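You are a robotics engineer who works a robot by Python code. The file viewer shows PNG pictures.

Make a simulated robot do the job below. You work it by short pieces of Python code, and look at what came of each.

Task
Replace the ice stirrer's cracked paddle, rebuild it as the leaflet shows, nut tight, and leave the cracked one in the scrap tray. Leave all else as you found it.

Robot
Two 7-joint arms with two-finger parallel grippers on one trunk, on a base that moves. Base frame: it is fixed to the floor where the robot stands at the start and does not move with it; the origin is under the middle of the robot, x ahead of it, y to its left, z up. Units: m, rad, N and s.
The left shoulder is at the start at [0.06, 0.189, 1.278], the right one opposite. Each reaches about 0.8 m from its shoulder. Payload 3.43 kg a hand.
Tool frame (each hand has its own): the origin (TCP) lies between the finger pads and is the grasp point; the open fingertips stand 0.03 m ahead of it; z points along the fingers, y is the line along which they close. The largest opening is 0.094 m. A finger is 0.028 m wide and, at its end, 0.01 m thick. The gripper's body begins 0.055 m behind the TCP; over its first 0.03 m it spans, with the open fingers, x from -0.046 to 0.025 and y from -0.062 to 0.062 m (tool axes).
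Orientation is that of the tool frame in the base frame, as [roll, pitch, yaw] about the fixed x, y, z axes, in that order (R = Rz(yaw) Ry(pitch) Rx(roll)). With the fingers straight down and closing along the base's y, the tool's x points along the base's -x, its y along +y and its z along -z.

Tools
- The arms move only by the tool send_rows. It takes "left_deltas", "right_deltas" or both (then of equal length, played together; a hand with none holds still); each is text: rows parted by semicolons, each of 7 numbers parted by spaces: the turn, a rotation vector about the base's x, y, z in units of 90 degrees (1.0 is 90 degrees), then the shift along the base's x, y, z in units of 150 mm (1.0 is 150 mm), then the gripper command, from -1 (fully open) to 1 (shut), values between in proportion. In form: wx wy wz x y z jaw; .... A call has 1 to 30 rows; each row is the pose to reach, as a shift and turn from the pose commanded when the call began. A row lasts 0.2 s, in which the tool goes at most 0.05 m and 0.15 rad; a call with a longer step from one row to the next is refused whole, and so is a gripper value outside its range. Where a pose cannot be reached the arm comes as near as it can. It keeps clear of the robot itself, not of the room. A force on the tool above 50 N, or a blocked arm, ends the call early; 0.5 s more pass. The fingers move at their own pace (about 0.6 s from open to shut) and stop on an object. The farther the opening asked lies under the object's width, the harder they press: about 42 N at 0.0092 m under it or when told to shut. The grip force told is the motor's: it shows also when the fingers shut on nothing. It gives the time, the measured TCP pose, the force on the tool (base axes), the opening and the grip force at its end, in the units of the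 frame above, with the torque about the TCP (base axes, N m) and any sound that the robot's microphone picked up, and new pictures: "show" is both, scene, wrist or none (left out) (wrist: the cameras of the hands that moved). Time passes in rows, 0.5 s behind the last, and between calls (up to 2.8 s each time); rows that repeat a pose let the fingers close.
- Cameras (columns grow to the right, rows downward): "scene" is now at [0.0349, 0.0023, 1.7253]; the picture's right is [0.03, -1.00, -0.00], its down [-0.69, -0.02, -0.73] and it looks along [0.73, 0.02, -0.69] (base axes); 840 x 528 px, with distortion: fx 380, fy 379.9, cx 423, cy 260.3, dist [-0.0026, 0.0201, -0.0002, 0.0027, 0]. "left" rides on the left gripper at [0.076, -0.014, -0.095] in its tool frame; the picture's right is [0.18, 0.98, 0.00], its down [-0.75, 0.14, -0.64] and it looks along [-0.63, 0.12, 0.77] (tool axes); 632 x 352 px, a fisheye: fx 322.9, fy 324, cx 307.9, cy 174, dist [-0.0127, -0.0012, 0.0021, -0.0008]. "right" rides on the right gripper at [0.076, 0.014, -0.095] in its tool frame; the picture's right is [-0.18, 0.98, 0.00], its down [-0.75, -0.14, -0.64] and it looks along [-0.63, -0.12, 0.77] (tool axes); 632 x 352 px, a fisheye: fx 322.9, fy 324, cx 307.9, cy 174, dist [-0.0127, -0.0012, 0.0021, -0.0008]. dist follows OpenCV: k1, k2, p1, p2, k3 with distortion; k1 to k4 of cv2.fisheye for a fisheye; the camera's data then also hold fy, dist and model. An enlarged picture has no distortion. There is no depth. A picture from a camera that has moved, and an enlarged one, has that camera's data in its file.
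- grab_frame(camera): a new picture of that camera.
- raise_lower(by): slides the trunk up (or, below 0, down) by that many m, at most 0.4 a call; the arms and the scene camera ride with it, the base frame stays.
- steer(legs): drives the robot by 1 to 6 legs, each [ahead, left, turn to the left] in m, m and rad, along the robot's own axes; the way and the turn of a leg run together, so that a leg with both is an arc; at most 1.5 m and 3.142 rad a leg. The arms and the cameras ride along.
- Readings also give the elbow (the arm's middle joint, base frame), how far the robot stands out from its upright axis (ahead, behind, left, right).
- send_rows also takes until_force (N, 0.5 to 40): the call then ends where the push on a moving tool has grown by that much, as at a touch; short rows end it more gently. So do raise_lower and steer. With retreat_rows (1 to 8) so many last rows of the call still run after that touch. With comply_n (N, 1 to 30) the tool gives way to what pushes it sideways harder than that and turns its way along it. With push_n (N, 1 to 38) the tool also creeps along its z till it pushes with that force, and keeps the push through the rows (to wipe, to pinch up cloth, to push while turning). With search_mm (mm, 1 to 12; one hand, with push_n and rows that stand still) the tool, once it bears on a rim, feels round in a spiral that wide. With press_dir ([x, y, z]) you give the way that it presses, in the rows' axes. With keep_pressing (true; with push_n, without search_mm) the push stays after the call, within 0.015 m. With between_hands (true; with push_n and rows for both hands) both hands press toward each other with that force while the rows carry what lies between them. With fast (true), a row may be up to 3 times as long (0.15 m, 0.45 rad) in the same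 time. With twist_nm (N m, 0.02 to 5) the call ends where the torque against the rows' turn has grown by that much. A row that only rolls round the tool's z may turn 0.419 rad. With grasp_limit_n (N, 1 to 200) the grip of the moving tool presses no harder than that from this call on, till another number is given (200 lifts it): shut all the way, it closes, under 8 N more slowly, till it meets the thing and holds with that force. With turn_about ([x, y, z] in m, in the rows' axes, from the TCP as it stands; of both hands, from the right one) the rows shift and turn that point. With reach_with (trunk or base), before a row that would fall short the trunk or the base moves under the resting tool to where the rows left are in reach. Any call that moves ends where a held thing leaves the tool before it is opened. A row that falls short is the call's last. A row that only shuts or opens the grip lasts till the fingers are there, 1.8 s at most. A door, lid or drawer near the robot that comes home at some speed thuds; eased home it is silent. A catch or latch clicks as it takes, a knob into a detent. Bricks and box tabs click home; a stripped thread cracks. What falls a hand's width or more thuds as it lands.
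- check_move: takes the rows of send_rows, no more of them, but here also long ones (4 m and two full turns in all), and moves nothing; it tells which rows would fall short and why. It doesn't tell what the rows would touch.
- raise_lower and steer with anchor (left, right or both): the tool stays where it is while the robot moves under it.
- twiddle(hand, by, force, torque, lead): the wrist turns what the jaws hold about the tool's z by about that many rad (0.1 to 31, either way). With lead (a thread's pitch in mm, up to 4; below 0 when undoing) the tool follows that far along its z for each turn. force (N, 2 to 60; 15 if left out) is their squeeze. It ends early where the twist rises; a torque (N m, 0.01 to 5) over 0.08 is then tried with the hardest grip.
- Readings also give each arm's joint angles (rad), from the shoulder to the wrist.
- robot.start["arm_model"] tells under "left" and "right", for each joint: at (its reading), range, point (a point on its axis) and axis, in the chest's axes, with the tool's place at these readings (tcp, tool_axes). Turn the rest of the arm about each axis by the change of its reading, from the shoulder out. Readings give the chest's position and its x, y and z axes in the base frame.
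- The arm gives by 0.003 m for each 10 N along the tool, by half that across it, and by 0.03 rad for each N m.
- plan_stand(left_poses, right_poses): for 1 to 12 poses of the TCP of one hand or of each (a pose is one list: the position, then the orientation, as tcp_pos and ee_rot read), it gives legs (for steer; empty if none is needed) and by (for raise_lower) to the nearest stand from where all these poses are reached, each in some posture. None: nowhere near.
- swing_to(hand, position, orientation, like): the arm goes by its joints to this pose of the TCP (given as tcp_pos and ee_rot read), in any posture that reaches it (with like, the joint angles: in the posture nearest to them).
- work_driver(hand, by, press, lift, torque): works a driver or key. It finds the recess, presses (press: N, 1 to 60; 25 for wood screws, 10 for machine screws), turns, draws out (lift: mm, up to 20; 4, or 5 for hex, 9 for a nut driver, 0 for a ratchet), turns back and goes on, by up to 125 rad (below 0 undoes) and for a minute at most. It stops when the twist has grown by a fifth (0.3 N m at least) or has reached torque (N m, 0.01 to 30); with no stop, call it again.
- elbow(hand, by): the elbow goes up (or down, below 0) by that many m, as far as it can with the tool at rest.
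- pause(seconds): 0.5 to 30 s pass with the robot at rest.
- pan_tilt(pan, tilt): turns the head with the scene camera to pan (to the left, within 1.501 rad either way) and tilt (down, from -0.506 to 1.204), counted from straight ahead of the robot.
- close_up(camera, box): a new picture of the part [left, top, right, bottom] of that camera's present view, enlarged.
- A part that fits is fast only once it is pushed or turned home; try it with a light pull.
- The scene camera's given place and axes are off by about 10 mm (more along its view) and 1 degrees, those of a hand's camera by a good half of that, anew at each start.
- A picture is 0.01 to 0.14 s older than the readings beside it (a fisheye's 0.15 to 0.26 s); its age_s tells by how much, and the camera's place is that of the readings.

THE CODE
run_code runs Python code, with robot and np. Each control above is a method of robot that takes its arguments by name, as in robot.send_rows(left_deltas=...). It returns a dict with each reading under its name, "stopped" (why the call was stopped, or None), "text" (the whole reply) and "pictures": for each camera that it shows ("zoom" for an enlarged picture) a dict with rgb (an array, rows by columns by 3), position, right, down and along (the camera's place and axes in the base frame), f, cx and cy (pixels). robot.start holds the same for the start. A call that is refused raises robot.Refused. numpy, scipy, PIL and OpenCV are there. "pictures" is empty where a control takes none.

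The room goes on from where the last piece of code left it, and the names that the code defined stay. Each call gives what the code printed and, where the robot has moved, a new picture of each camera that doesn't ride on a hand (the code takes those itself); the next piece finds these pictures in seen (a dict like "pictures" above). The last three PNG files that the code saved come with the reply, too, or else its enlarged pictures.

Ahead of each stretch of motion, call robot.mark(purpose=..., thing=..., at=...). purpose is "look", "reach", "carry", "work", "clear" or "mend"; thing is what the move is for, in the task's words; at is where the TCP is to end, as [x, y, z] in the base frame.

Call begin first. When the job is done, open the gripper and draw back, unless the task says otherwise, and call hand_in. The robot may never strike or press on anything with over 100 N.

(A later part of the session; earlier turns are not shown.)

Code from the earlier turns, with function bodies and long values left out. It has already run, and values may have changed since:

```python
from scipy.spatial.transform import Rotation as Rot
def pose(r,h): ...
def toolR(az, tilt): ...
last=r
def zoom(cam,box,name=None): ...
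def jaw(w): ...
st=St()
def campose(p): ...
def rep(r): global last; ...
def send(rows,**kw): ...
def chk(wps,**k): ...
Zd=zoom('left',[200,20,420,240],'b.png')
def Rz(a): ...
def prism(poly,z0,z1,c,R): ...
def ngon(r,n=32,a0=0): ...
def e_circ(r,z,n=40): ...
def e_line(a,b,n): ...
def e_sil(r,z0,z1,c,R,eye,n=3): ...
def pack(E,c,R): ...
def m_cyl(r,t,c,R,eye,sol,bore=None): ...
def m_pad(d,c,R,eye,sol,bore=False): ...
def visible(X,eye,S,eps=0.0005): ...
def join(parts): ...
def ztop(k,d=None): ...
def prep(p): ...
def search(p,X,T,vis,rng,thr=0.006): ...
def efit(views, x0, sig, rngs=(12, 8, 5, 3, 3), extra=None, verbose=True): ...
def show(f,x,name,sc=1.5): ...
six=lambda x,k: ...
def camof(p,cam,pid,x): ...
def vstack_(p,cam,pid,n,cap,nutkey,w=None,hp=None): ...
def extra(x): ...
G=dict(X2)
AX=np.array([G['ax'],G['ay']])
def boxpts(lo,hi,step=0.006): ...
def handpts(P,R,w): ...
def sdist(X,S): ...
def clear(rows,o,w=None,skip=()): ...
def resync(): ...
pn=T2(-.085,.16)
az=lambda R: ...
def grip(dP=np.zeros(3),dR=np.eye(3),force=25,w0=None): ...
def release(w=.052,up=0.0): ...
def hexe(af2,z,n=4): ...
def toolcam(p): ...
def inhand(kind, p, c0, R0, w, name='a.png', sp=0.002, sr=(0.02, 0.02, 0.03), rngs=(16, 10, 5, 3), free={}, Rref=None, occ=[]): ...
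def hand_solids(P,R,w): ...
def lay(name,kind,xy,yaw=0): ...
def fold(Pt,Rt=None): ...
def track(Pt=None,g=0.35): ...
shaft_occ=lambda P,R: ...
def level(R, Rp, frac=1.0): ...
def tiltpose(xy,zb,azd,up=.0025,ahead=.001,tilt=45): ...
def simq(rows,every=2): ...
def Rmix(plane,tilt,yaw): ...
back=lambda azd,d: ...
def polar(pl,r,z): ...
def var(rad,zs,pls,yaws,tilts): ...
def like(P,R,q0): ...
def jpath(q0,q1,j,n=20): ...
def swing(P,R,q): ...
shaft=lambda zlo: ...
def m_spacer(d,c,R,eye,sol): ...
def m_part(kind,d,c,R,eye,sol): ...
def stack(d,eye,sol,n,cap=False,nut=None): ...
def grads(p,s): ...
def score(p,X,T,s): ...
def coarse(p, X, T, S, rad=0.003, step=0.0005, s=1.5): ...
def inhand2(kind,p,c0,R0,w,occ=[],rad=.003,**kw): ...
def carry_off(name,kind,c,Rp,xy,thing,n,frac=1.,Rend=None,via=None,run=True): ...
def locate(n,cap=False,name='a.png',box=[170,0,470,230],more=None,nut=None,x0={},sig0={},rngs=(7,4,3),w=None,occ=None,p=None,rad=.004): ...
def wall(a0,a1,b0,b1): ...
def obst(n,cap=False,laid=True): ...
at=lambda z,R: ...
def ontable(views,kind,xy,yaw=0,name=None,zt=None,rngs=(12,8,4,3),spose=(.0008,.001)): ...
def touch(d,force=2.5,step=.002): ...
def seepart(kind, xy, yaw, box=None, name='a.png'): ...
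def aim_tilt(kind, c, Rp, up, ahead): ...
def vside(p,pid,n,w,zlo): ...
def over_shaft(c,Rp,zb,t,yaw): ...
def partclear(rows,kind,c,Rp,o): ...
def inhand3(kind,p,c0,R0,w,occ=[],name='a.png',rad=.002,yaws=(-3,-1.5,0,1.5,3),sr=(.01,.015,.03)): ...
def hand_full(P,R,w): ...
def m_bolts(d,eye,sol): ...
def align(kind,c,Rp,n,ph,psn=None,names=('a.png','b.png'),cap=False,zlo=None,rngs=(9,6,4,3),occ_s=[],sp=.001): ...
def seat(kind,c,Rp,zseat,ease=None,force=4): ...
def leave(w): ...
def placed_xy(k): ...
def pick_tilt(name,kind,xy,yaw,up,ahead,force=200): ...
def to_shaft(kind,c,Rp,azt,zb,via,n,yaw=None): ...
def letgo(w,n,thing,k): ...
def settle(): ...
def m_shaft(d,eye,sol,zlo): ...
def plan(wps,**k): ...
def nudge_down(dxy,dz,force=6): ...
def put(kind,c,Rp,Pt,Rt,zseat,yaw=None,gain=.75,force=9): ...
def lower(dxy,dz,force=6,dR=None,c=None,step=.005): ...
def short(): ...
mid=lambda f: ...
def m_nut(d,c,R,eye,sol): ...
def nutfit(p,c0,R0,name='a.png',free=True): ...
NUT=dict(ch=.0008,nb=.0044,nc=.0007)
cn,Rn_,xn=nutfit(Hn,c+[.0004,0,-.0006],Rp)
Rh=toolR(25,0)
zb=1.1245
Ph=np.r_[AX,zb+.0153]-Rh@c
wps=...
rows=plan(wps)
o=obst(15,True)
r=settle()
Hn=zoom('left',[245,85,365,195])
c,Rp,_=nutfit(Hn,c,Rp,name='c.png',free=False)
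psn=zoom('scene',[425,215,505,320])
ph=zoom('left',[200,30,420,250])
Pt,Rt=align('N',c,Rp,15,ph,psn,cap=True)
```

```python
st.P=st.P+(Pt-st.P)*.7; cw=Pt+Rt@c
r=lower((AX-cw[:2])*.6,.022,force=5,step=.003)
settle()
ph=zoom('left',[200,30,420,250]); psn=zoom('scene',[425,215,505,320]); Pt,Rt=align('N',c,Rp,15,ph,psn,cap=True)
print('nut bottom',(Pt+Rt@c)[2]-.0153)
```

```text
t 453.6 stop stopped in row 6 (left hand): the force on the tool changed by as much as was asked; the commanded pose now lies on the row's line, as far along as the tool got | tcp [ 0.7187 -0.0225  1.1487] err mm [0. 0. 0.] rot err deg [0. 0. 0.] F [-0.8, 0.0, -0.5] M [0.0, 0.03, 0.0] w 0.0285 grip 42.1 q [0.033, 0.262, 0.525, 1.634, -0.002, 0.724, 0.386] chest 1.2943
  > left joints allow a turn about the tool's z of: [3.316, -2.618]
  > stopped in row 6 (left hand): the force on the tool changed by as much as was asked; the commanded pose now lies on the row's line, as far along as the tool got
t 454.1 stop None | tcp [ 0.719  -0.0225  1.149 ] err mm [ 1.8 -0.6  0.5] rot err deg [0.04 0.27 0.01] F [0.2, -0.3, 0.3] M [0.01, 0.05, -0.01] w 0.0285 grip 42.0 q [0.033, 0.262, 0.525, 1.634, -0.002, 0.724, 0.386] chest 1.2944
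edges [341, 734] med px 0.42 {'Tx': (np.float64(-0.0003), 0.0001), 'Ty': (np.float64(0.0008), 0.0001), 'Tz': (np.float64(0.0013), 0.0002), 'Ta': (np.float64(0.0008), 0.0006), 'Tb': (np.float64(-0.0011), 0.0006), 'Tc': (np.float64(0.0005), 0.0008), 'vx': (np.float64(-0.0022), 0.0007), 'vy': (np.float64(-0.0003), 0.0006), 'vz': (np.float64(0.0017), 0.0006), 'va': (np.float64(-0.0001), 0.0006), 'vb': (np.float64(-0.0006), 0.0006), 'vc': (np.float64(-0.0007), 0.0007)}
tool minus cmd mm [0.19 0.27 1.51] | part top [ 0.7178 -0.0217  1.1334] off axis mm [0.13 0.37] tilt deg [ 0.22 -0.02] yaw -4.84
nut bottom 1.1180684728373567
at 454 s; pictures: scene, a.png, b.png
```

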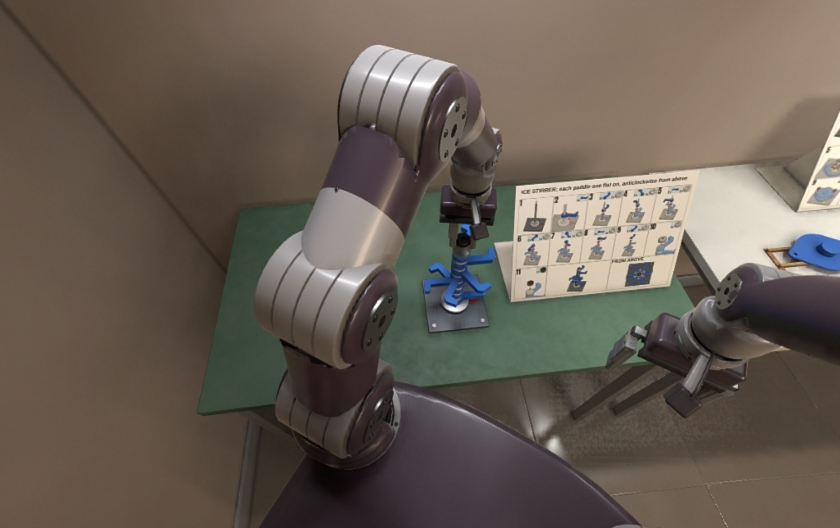

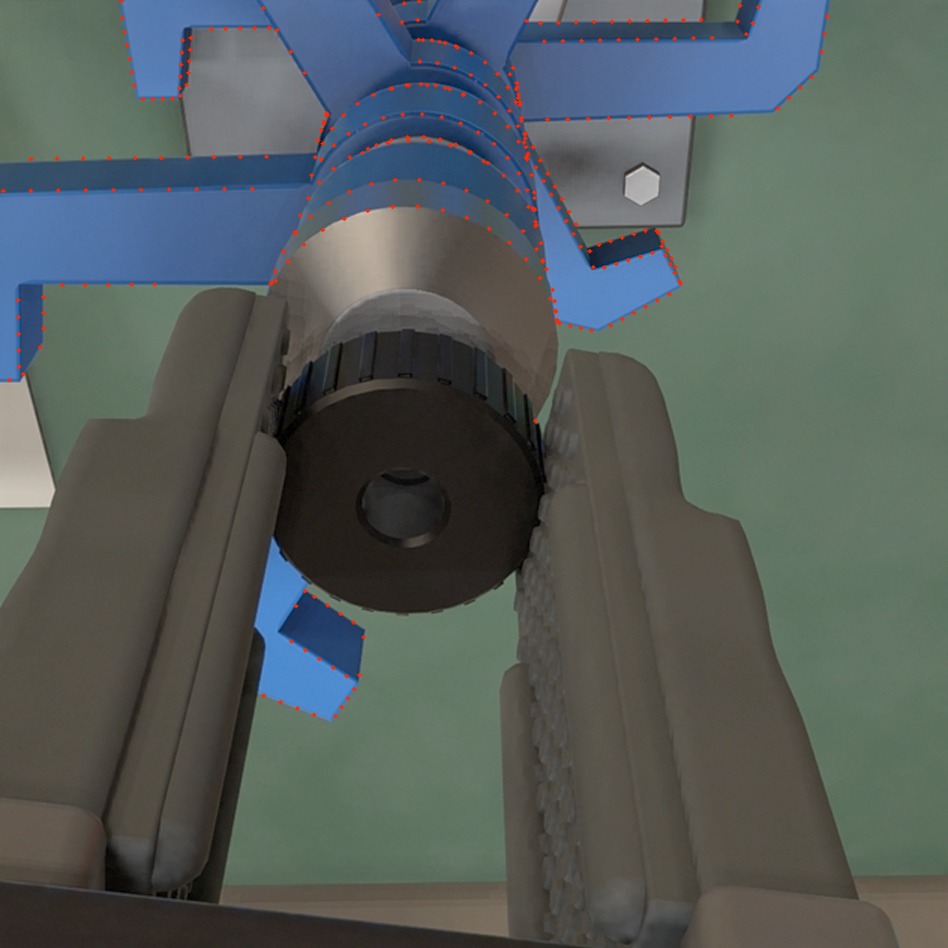

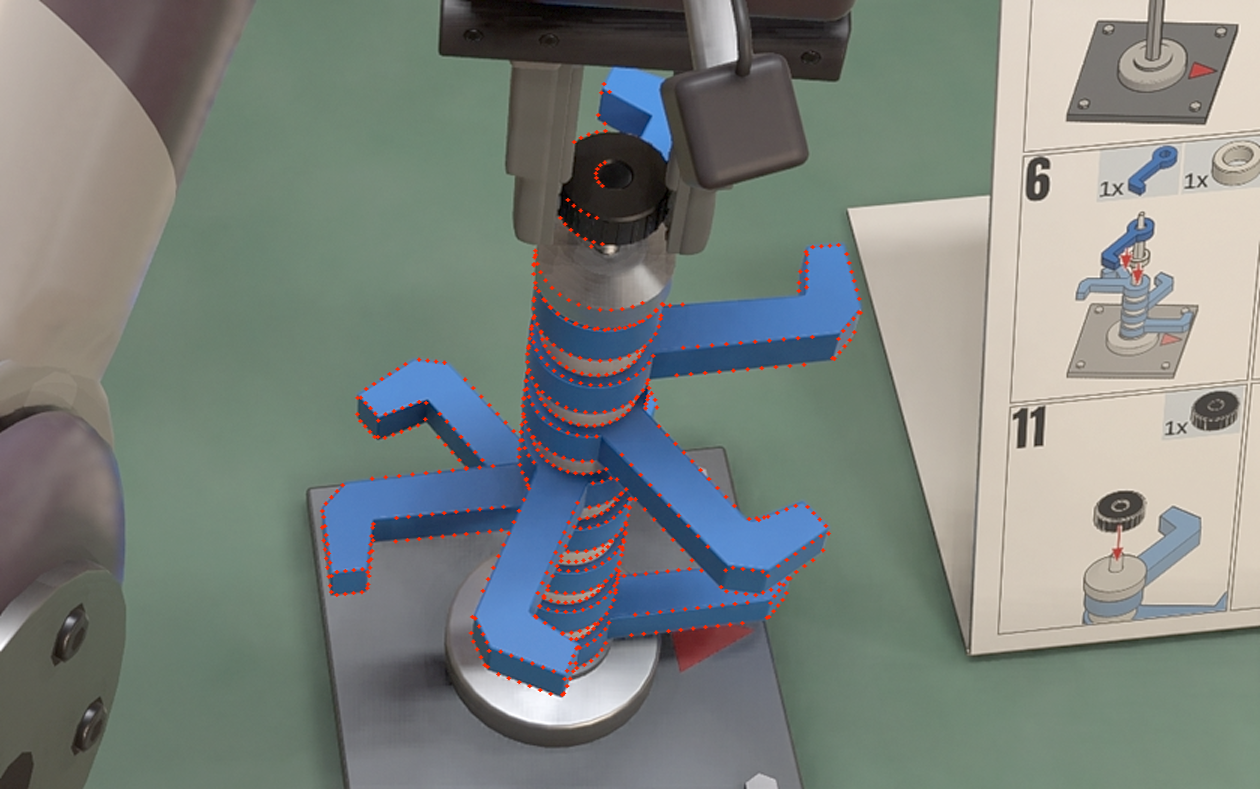

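```python
st.P=st.P+(Pt-st.P)*.5
robot.mark(purpose='work',thing='nut',at=[AX[0],AX[1],1.1415])
r=send([(st.P,st.R,1)]*4,push_n=7,search_mm=2.5)
settle()
ph=zoom('left',[200,30,420,250]); psn=zoom('scene',[425,215,505,320])
Hn=zoom('left',[245,85,365,195]); c,Rp,_=nutfit(Hn,c,Rp,name='c.png',free=False)
Pt,Rt=align('N',c,Rp,15,ph,psn,cap=True,names=(None,'b.png'))
print('nut bottom',(Pt+Rt@c)[2]-.0153)
```

```text
t 461.6 stop stopped in row 4 (left hand): it sank and bears again, or is held from two sides; the commanded pose is now the measured one | tcp [ 0.7181 -0.0221  1.1416] err mm [0. 0. 0.] rot err deg [0. 0. 0.] F [-4.5, 5.2, 2.1] M [-0.07, -0.05, 0.0] w 0.0285 grip 42.2 q [0.028, 0.274, 0.536, 1.632, -0.009, 0.7, 0.389] chest 1.294
  > left joints allow a turn about the tool's z of: [3.316, -2.618]
  > the left tool went since the first touch: [0.0, -0.0001, 0.0]
  > stopped in row 4 (left hand): it sank and bears again, or is held from two sides; the commanded pose is now the measured one
t 462.1 stop None | tcp [ 0.7181 -0.0221  1.1416] err mm [0. 0. 0.] rot err deg [0. 0. 0.] F [-4.8, 4.2, 1.0] M [0.04, -0.01, -0.01] w 0.0285 grip 42.0 q [0.028, 0.274, 0.536, 1.632, -0.009, 0.7, 0.387] chest 1.2941
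edges [158] med px 0.29 {'hx': (np.float64(-0.0001), 0.0001), 'hy': (np.float64(0.0), 0.0), 'hz': (np.float64(0.0003), 0.0002), 'ha': (np.float64(-0.0019), 0.0029), 'hb': (np.float64(-0.0), 0.0031)}
[-0.0005 -0.0002  0.0169]
edges [351, 704] med px 0.43 {'Tx': (np.float64(-0.0009), 0.0001), 'Ty': (np.float64(0.0001), 0.0001), 'Tz': (np.float64(0.0003), 0.0002), 'Ta': (np.float64(-0.0004), 0.0006), 'Tb': (np.float64(-0.0004), 0.0006), 'Tc': (np.float64(0.0012), 0.0008), 'vx': (np.float64(-0.0019), 0.0007), 'vy': (np.float64(-0.0005), 0.0006), 'vz': (np.float64(0.0016), 0.0006), 'va': (np.float64(0.0002), 0.0006), 'vb': (np.float64(-0.0004), 0.0007), 'vc': (np.float64(-0.0008), 0.0007)}
tool minus cmd mm [-1.6  -0.07  0.63] | part top [ 0.7171 -0.0221  1.1253] off axis mm [-0.63  0.  ] tilt deg [ 0.04 -0.14] yaw -5.38
nut bottom 1.110027728249163
at 462 s; pictures: scene, c.png, b.png
```

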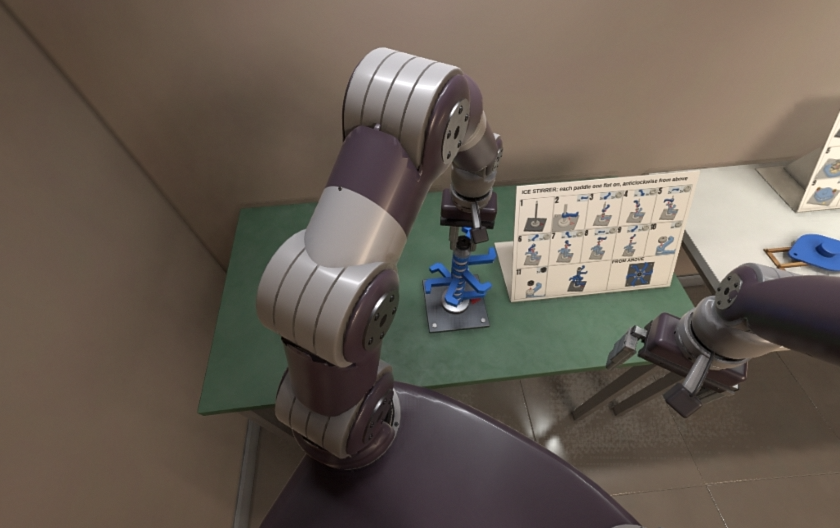

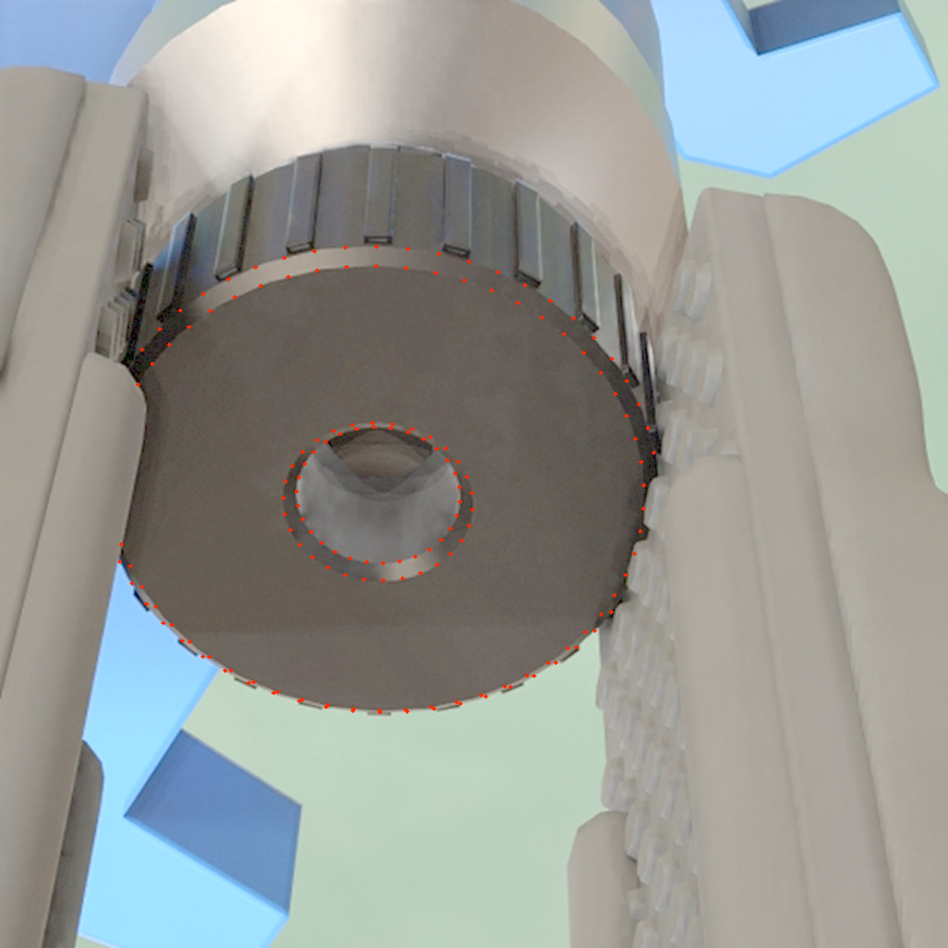

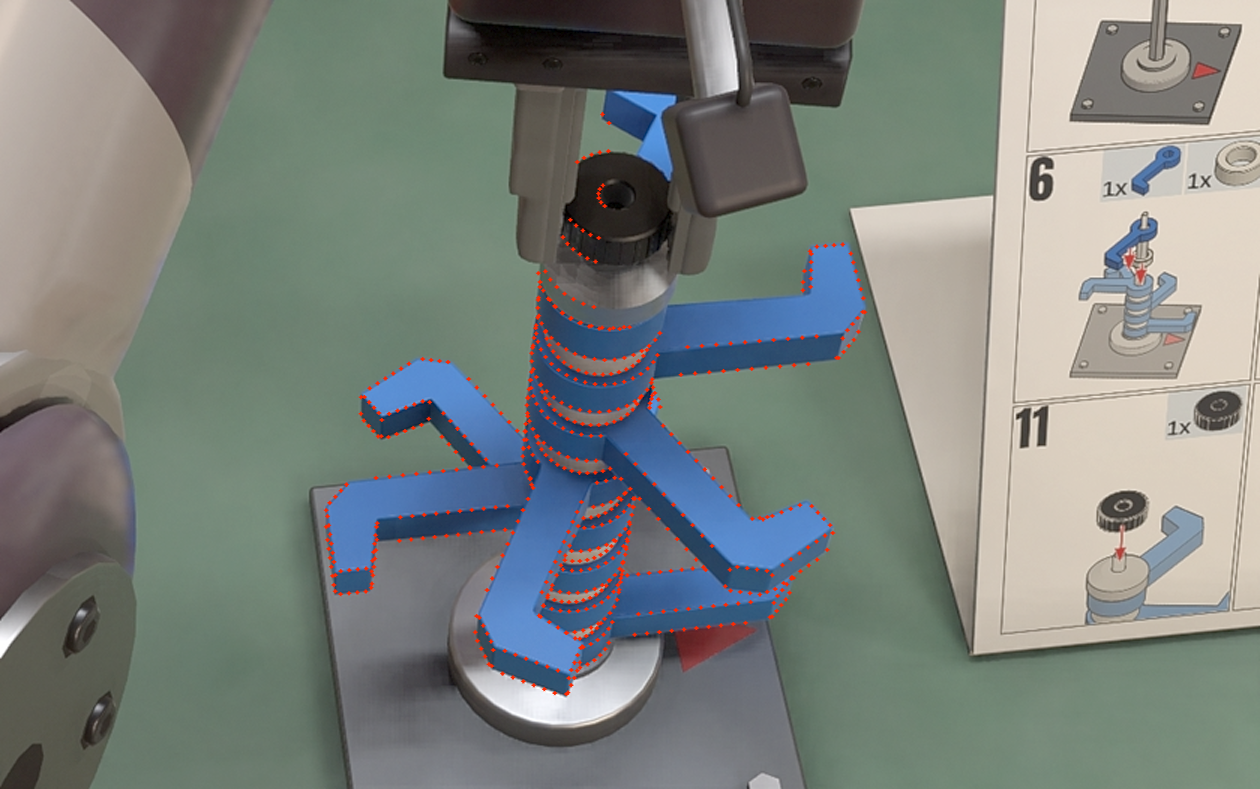

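```python
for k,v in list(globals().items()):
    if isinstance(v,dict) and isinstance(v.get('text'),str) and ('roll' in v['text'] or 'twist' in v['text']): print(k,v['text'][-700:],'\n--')
print(last['text'])
```

```text
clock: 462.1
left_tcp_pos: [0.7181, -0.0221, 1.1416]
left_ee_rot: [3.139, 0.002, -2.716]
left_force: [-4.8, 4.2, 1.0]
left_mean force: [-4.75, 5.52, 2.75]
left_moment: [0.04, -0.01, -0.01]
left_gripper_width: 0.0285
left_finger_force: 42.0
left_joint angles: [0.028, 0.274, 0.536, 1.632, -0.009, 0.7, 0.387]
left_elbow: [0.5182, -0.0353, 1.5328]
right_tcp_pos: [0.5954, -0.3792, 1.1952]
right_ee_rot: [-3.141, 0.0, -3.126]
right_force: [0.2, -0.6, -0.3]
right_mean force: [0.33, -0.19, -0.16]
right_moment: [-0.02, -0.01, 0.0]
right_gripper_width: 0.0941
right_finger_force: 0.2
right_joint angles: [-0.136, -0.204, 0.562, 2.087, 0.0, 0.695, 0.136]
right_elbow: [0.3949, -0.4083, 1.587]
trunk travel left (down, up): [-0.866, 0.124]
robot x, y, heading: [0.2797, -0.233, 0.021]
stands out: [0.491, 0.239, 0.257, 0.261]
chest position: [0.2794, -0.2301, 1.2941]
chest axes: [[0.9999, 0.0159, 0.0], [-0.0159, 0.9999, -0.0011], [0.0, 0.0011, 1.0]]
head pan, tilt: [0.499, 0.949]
at 462 s; pictures: none, as the robot has not moved
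```

```python
robot.mark(purpose='work',thing='nut',at=[AX[0],AX[1],1.136])
r=send([(st.P+[-.0006,.0007,-.0002],st.R,1)])
r=robot.twiddle(hand='left',by=31,force=20,torque=0.8,lead=1.25); TW1=r
st.P,st.R=pose(r,'left'); st.j=jaw(r['left_gripper_width']); rep(r)
settle()
Pt,Rt,x,p=locate(15,True,nut='zn',x0={'zn':1.122},sig0={'zn':.003},box=[170,0,470,230],name='a.png',rngs=(10,7,4,3)) if False else (None,)*4
zoom('left',[200,30,420,250],'a.png'); zoom('scene',[425,215,505,320],'b.png')
```

```text
t 462.6 stop None | tcp [ 0.7181 -0.0221  1.1416] err mm [ 0.6 -0.7  0.2] rot err deg [-0.05  0.1  -0.11] F [-3.5, 2.4, -0.5] M [0.01, 0.03, 0.0] w 0.0285 grip 42.2 q [0.03, 0.272, 0.536, 1.635, -0.007, 0.7, 0.384] chest 1.2947
  > left joints allow a turn about the tool's z of: [3.316, -2.618]
t 520.5 stop None | tcp [ 0.7192 -0.0222  1.1389] err mm [0. 0. 0.] rot err deg [0. 0. 0.] F [-0.3, 0.7, -0.2] M [0.04, 0.0, 0.01] w 0.0441 grip 0.1 q [0.037, 0.291, 0.517, 1.648, 0.012, 0.684, -2.613] chest 1.2945
  > fingers rolled: 18.675
  > strokes: 7
t 521.0 stop None | tcp [ 0.7191 -0.0221  1.1389] err mm [-0.1  0.1  0. ] rot err deg [0. 0. 0.] F [0.0, -0.2, -0.3] M [-0.04, -0.01, 0.0] w 0.0441 grip 0.1 q [0.037, 0.291, 0.517, 1.648, 0.012, 0.684, -2.613] chest 1.2945
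at 521 s; pictures: scene, a.png, b.png
```

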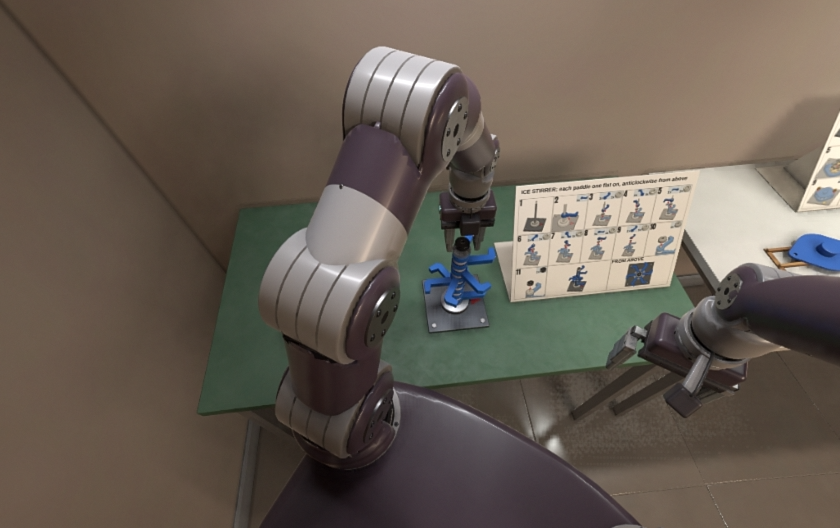

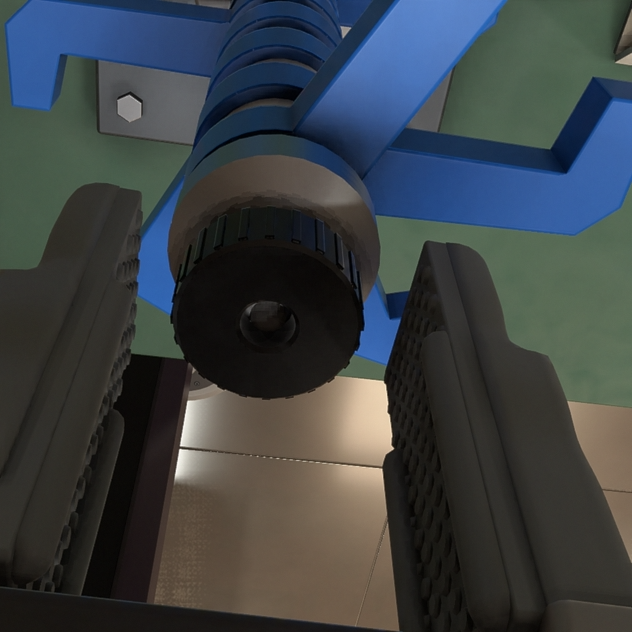

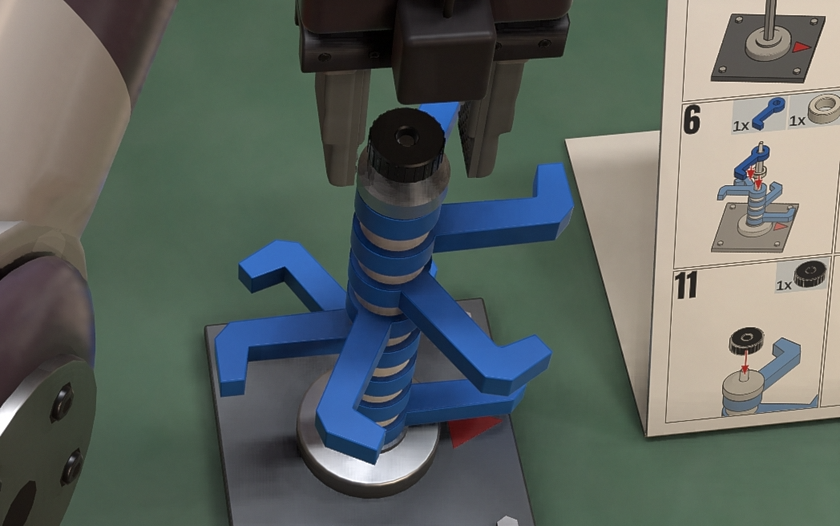

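```python
def nutz(z0):
    Pt,Rt,x,p=locate(15,True,nut=z0,sig0={'d8':.01,'d7':.01},box=[170,0,470,230],name='a.png',rngs=(8,6,4,3))
    Hn=zoom('left',[245,85,365,195]); c0=Rt.T@(np.r_[AX,z0]-Pt); c_,R_,_=nutfit(Hn,c0,Rt.T,name='b.png',free=False)
    w=Pt+Rt@c_; print('nut (chamfer edge) in world',w,'off axis mm',(w[:2]-AX)*1000,'in tool',c_); return w,Pt,Rt
w,Pt,Rt=nutz(1.1220)
```

```text
edges [626] med px 0.57 {'qx': (np.float64(-0.0011), 0.0002), 'qy': (np.float64(-0.0008), 0.0001), 'qz': (np.float64(0.0018), 0.0002), 'qa': (np.float64(0.001), 0.0006), 'qb': (np.float64(-0.0022), 0.0006), 'qc': (np.float64(0.0014), 0.0009), 'd8': (np.float64(0.0393), 0.0058), 'd7': (np.float64(0.0192), 0.0039)}
true tcp [ 0.7167 -0.0233  1.1388] minus cmd mm [-2.48 -1.12 -0.07] deg [ 0.11 -0.09  0.13]
edges [174] med px 0.27 {'hx': (np.float64(0.0), 0.0001), 'hy': (np.float64(-0.0002), 0.0), 'hz': (np.float64(0.0001), 0.0001), 'ha': (np.float64(0.0001), 0.0029), 'hb': (np.float64(-0.0015), 0.0029)}
[ 0.0015 -0.0008  0.017 ]
nut (chamfer edge) in world [ 0.7176 -0.0219  1.1219] off axis mm [-0.0819  0.1491] in tool [ 0.0015 -0.0008  0.017 ]
at 521 s; pictures: a.png, b.png
```

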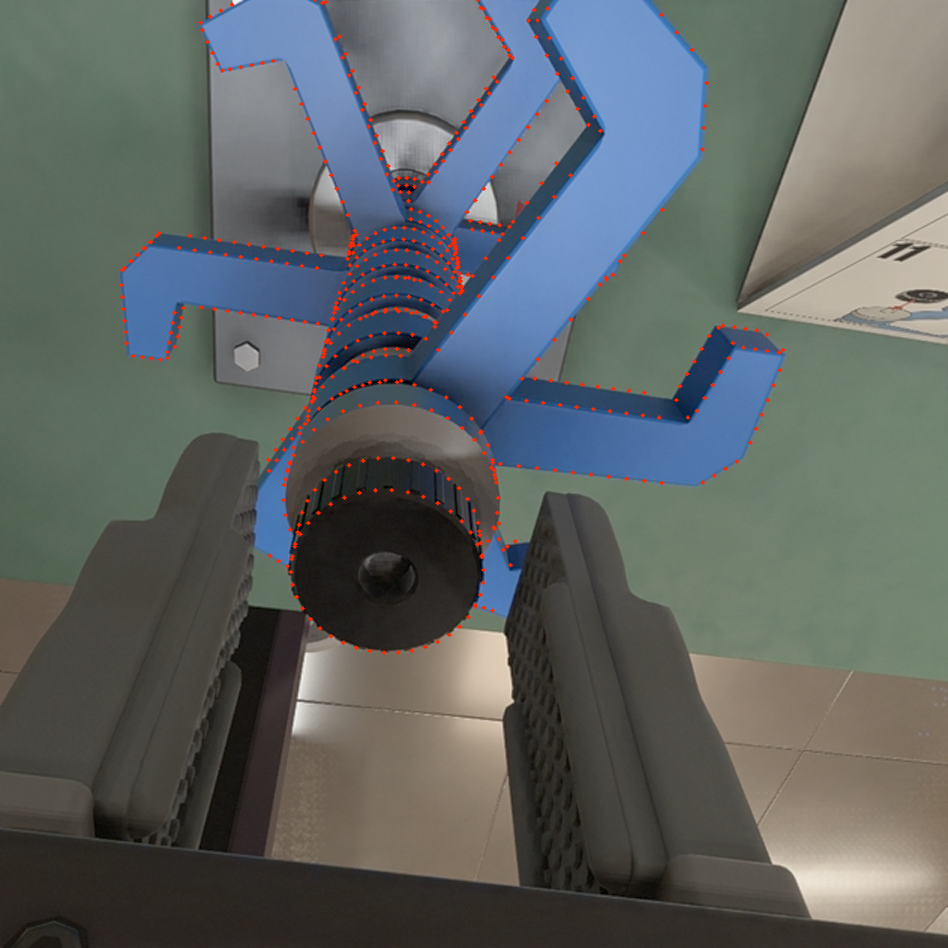

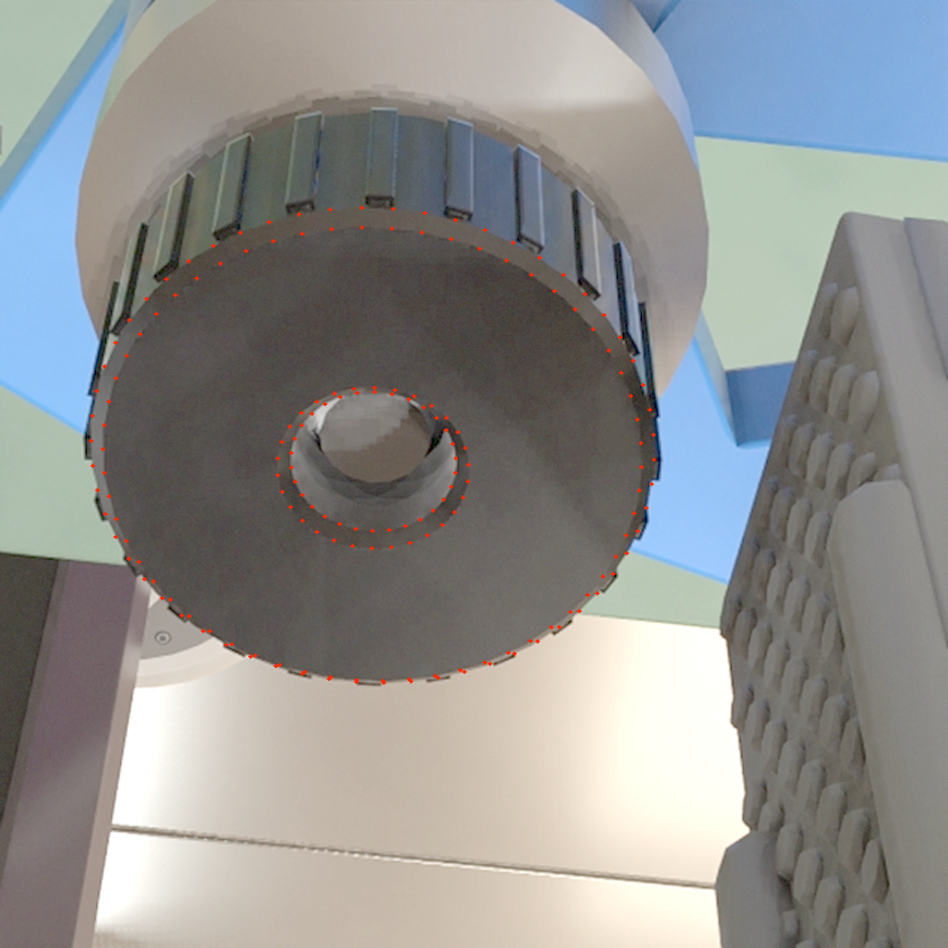

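```python
r=robot.twiddle(hand='left',by=18,force=20,torque=0.8,lead=1.25); TW2=r
st.P,st.R=pose(r,'left'); st.j=jaw(r['left_gripper_width']); rep(r)
settle(); print(az(st.R))
w,Pt,Rt=nutz(1.1196)
```

```text
t 577.8 stop it turns too hard, or the strokes slip, at about 0.71 N m | tcp [ 0.7195 -0.0219  1.1385] err mm [0. 0. 0.] rot err deg [0. 0. 0.] F [-0.8, -0.1, 0.1] M [0.0, 0.01, 0.02] w 0.0425 grip 0.1 q [0.042, 0.3, 0.508, 1.648, 0.021, 0.691, -1.524] chest 1.2945
  > fingers rolled: 11.292
  > strokes: 6
  > stopped: it turns too hard, or the strokes slip, at about 0.71 N m
t 578.3 stop None | tcp [ 0.7195 -0.0219  1.1385] err mm [0. 0. 0.] rot err deg [0. 0. 0.] F [0.6, 0.4, -0.4] M [0.02, -0.02, 0.01] w 0.0425 grip 0.0 q [0.042, 0.3, 0.508, 1.648, 0.021, 0.691, -1.524] chest 1.2945
-83.22742840240396
edges [676] med px 0.53 {'qx': (np.float64(-0.0005), 0.0001), 'qy': (np.float64(-0.0004), 0.0002), 'qz': (np.float64(-0.0005), 0.0002), 'qa': (np.float64(0.0006), 0.0006), 'qb': (np.float64(-0.0007), 0.0006), 'qc': (np.float64(0.0), 0.0009), 'd8': (np.float64(0.0468), 0.0036), 'd7': (np.float64(0.0279), 0.007)}
true tcp [ 0.7184 -0.0232  1.1382] minus cmd mm [-1.14 -1.33 -0.35] deg [ 0.05  0.01 -0.04]
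edges [174] med px 0.23 {'hx': (np.float64(0.0003), 0.0001), 'hy': (np.float64(-0.0001), 0.0), 'hz': (np.float64(-0.0007), 0.0001), 'ha': (np.float64(0.0009), 0.0029), 'hb': (np.float64(-0.0003), 0.0029)}
[ 0.0018 -0.0006  0.0179]
nut (chamfer edge) in world [ 0.7175 -0.0217  1.1202] off axis mm [-0.152   0.3254] in tool [ 0.0018 -0.0006  0.0179]
at 578 s; pictures: scene, a.png, b.png
```

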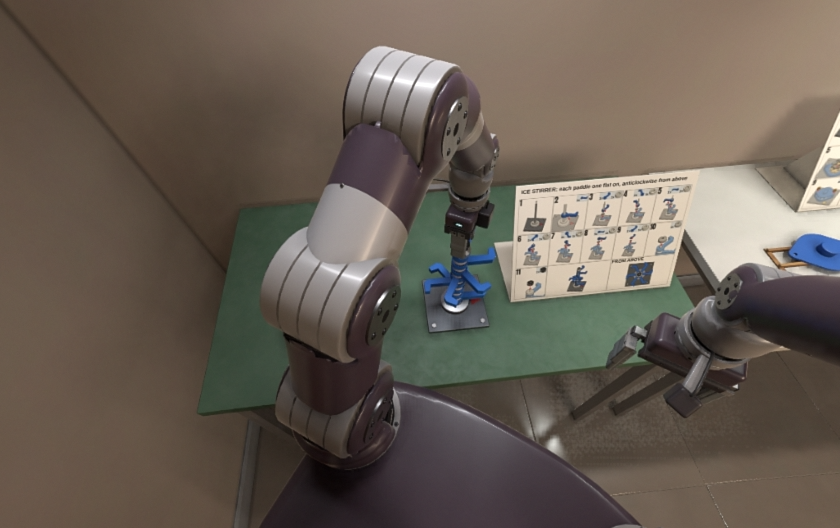

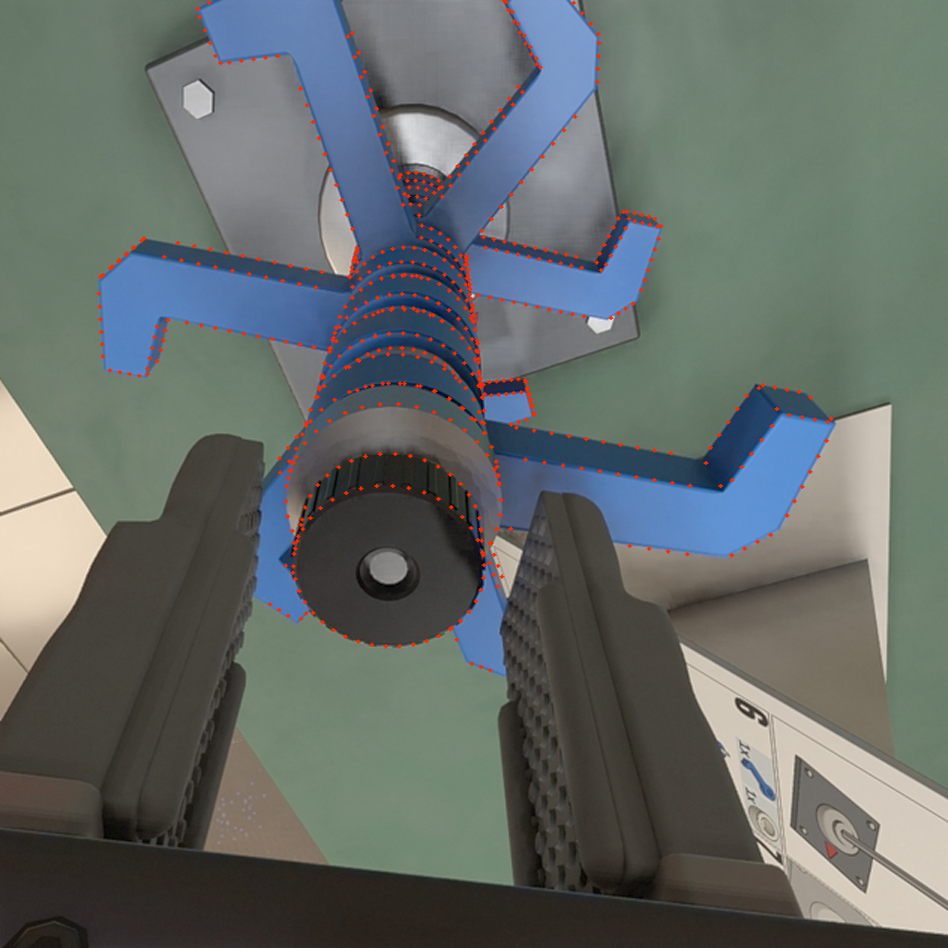

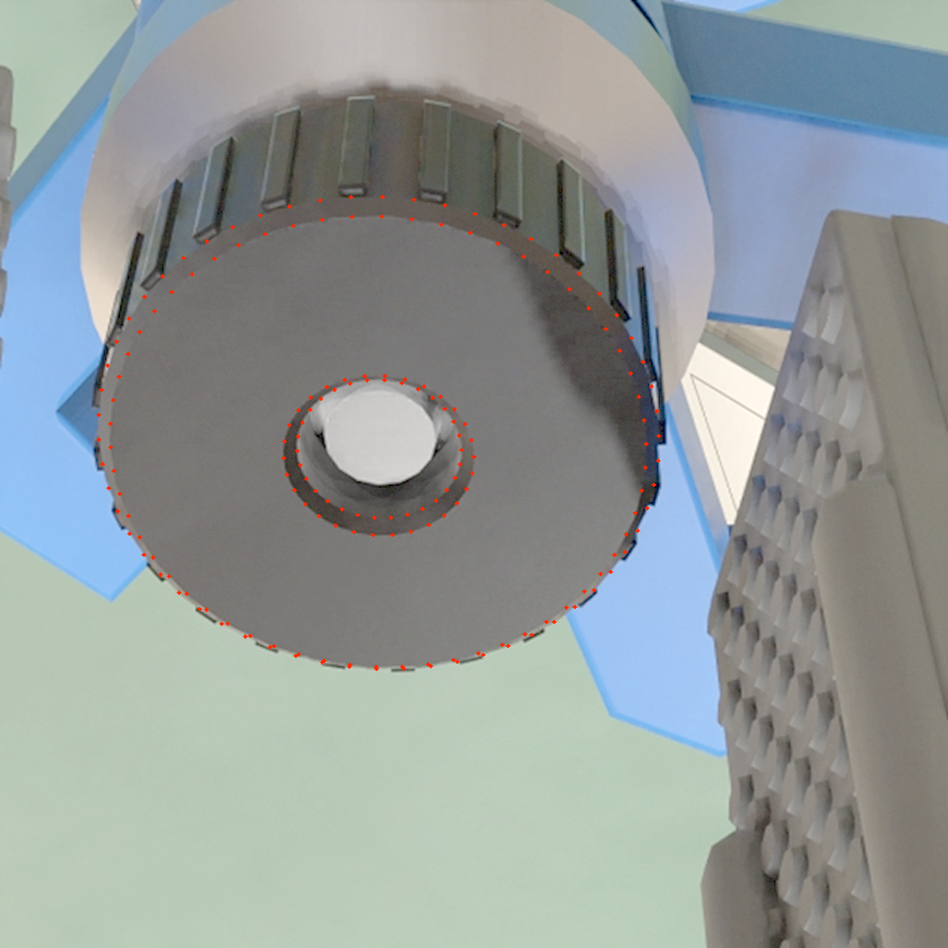

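```python
def more_nut(x,Pt,Rt,eye,sol): return [m_cyl(x['nr'],x['nt'],np.array([x['ax'],x['ay'],x['zn']]),np.eye(3),eye,sol)]
Pt,Rt,x,p=locate(15,True,more=more_nut,sig0={'zn':.002,'c1':.001,'d8':.01,'d7':.01,'d6':.01,'d5':.01,'d4':.01,**{f's{k}':.02 for k in range(2,9)}},box=[150,0,470,230],name='a.png',rngs=(8,6,4,3))
print('zn now',x['zn'],'orig',G['zn'],'| cap rim',x['c1'],'orig',G['c1'])
pics=[k for k,v in globals().items() if isinstance(v,dict) and 'rgb' in v]; print([(k,np.round(globals()[k]['position'],3).tolist(),globals()[k]['rgb'].shape[:2]) for k in pics])
```

```text
edges [704] med px 0.44 {'qx': (np.float64(-0.0007), 0.0002), 'qy': (np.float64(-0.0006), 0.0002), 'qz': (np.float64(-0.0003), 0.0002), 'qa': (np.float64(0.0008), 0.0008), 'qb': (np.float64(-0.0015), 0.0007), 'qc': (np.float64(0.0006), 0.0014), 'zn': (np.float64(1.1199), 0.0002), 'c1': (np.float64(0.0147), 0.0004), 'd8': (np.float64(0.046), 0.0047), 'd7': (np.float64(0.0315), 0.0071), 'd6': (np.float64(0.0236), 0.008), 'd5': (np.float64(0.0039), 0.0056), 'd4': (np.float64(0.0014), 0.009), 's2': (np.float64(-0.0048), 0.0031), 's3': (np.float64(-0.005), 0.0032), 's4': (np.float64(0.0042), 0.0033), 's5': (np.float64(0.0075), 0.0027), 's6': (np.float64(0.0015), 0.0054), 's7': (np.float64(-0.0127), 0.0059), 's8': (np.float64(-0.0037), 0.0029)}
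true tcp [ 0.7183 -0.0234  1.1383] minus cmd mm [-1.18 -1.53 -0.16] deg [ 0.06 -0.04 -0.01]
zn now 1.119907392327568 orig 1.1194447669808578 | cap rim 0.014745257407066767 orig 0.013207999357068331
[('L0', [0.257, 0.091, 1.239], (352, 632)), ('R0', [0.237, -0.14, 1.291], (352, 632)), ('S0', [0.035, 0.002, 1.725], (528, 840)), ('Zs', [0.035, 0.002, 1.725], (526, 840)), ('ZR', [0.237, -0.14, 1.291], (632, 632)), ('ZR2', [0.237, -0.14, 1.291], (632, 632)), ('ZL', [0.257, 0.091, 1.239], (632, 632)), ('Z1', [0.035, 0.002, 1.725], (526, 840)), ('Z2', [0.035, 0.002, 1.725], (526, 840)), ('Z3', [0.237, -0.14, 1.291], (632, 632)), ('F1', [0.237, -0.14, 1.291], (632, 632)), ('F2', [0.257, 0.091, 1.239], (632, 632)), ('F3', [0.035, 0.002, 1.725], (526, 840)), ('S1', [0.291, -0.193, 1.708], (528, 840)), ('L1', [0.534, -0.136, 1.24], (352, 632)), ('Za', [0.534, -0.136, 1.24], (632, 632)), ('Zb', [0.291, -0.193, 1.708], (526, 840)), ('Zc', [0.291, -0.193, 1.708], (526, 840)), ('Fa', [0.534, -0.136, 1.24], (632, 632)), ('Fb', [0.534, -0.136, 1.24], (632, 632)), ('Fc', [0.534, -0.136, 1.24], (632, 632)), ('L2', [0.64, -0.023, 1.276], (352, 632)), ('Zd', [0.64, -0.023, 1.276], (632, 632)), ('Ze', [0.291, -0.192, 1.708], (526, 840)), ('Zf', [0.291, -0.192, 1.708], (526, 840)), ('L3', [0.638, -0.025, 1.231], (352, 632)), ('Zg', [0.793, -0.048, 1.233], (632, 632)), ('Zh', [0.291, -0.193, 1.722], (526, 840)), ('L4', [0.638, -0.022, 1.23], (352, 632)), ('L5', [0.793, -0.048, 1.233], (352, 632)), ('Zi', [0.5, -0.002, 0.989], (632, 632)), ('L6', [0.794, -0.047, 1.241], (352, 632)), ('L7', [0.5, -0.002, 1.006], (352, 632)), ('L8', [0.5, -0.002, 0.989], (352, 632)), ('Nn', [0.5, -0.001, 0.99], (632, 632)), ('p', [0.696, 0.052, 1.233], (632, 632)), ('q', [0.278, -0.184, 1.719], (526, 840)), ('Hc',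 [0.542, 0.036, 0.987], (632, 632)), ('Hd', [0.676, 0.19, 0.913], (632, 632)), ('Hx', [0.642, -0.046, 1.199], (632, 632)), ('SP1', [0.621, 0.035, 1.144], (632, 632)), ('S6pic', [0.633, -0.127, 1.08], (632, 632)), ('S6table', [0.709, 0.298, 0.907], (632, 632)), ('S6free', [0.708, 0.298, 0.907], (632, 632)), ('SP2', [0.708, 0.298, 0.907], (632, 632)), ('Hw', [0.586, -0.048, 1.08], (632, 632)), ('TR1', [0.292, -0.191, 1.716], (526, 840)), ('Sc4', [0.291, -0.192, 1.716], (526, 840)), ('Zt', [0.291, -0.19, 1.716], (526, 840)), ('ZA', [0.29, -0.19, 1.716], (526, 840)), ('ZB', [0.29, -0.19, 1.716], (526, 840)), ('Sst', [0.29, -0.19, 1.716], (526, 840)), ('Hw2', [0.586, -0.015, 1.17], (632, 632)), ('Zq', [0.637, -0.133, 1.136], (632, 632)), ('Hv', [0.637, -0.133, 1.136], (632, 632)), ('ph', [0.652, -0.067, 1.237], (632, 632)), ('psn', [0.29, -0.191, 1.725], (526, 840)), ('Hn', [0.652, -0.067, 1.237], (632, 632))]
at 578 s; pictures: a.png
```

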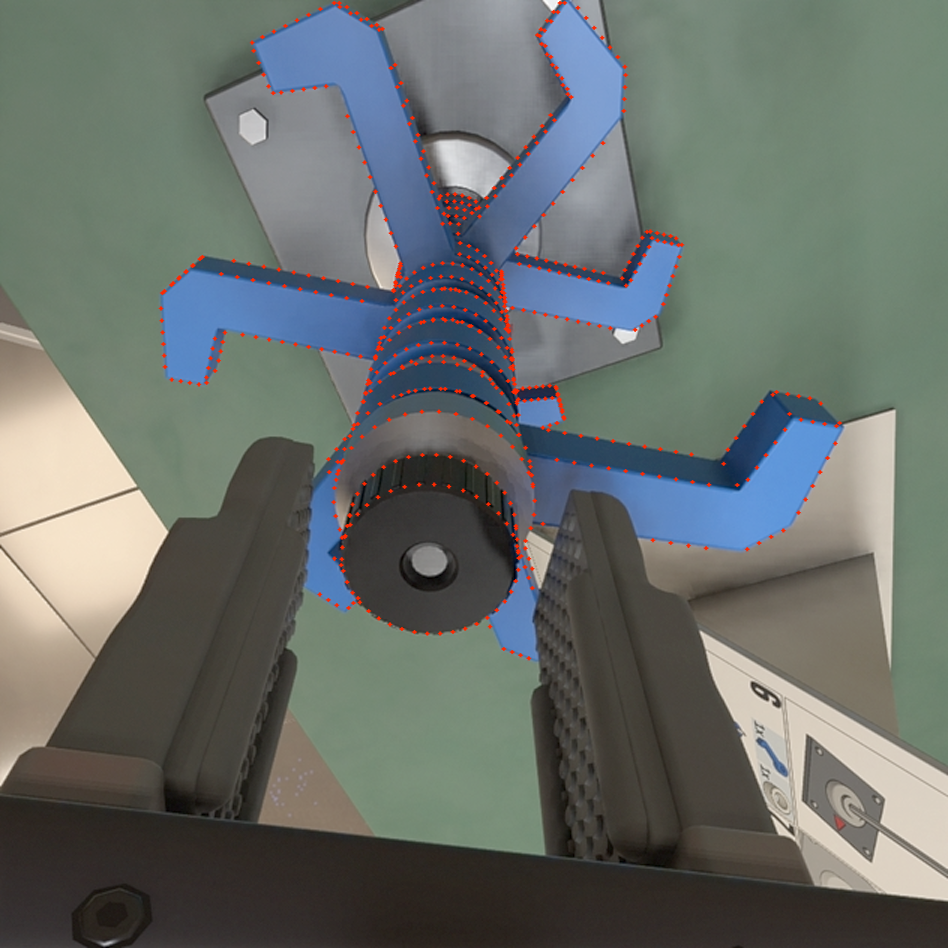

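```python
from PIL import Image
def studfit(p,z0,name,dz0=-.001):
    q=dict(p); P,R=campose(p) if p['rgb'].shape[1]==632 and p['rgb'].shape[0]==352 else (None,None)
    q['rgb']=np.clip((p['rgb']/255.)**.6*255*1.3,0,255).astype(np.uint8); q=camof(q,'L','q',{**G,**{'q'+a:0. for a in 'xyzabc'}})
    def f(x,sol):
        c_=np.array([x['nx'],x['ny'],x['nz']]); X,T,S=m_nut(x,c_,np.eye(3),q['position'],sol)
        X2,T2_=pack([e_circ(x['st_r'],x['dz'],30)],c_,np.eye(3)); return q,np.vstack([X,X2]),np.vstack([T,T2_]),[]
    x={**NUT,'nx':AX[0],'ny':AX[1],'nz':z0,'st_r':.0032,'dz':dz0}
    _,X,T,S=f(x,False); sh=coarse(q,X,T,[],rad=.003,step=.0004); x['nx']+=sh[0]; x['ny']+=sh[1]; x['nz']+=sh[2]
    x=efit([f],x,dict(nx=.002,ny=.002,nz=.002,dz=.0015,st_r=.0002),rngs=(6,4,3,2.5)); show(f,x,name); return x
Hnow=zoom('left',[245,85,365,195]); xa=studfit(Hnow,1.12,'a.png')
xb=studfit(Zd,1.1197,'b.png'); print(xa['dz'],xb['dz'])
```

```text
edges [203] med px 0.23 {'nx': (np.float64(0.718), 0.0), 'ny': (np.float64(-0.0214), 0.0001), 'nz': (np.float64(1.1208), 0.0001), 'dz': (np.float64(-0.0012), 0.0001), 'st_r': (np.float64(0.003), 0.0)}
edges [209] med px 0.26 {'nx': (np.float64(0.7158), 0.0002), 'ny': (np.float64(-0.0224), 0.0), 'nz': (np.float64(1.1216), 0.0004), 'dz': (np.float64(-0.0013), 0.0002), 'st_r': (np.float64(0.003), 0.0001)}
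-0.0012117403461108728 -0.0012677554041888518
at 578 s; pictures: a.png, b.png
```

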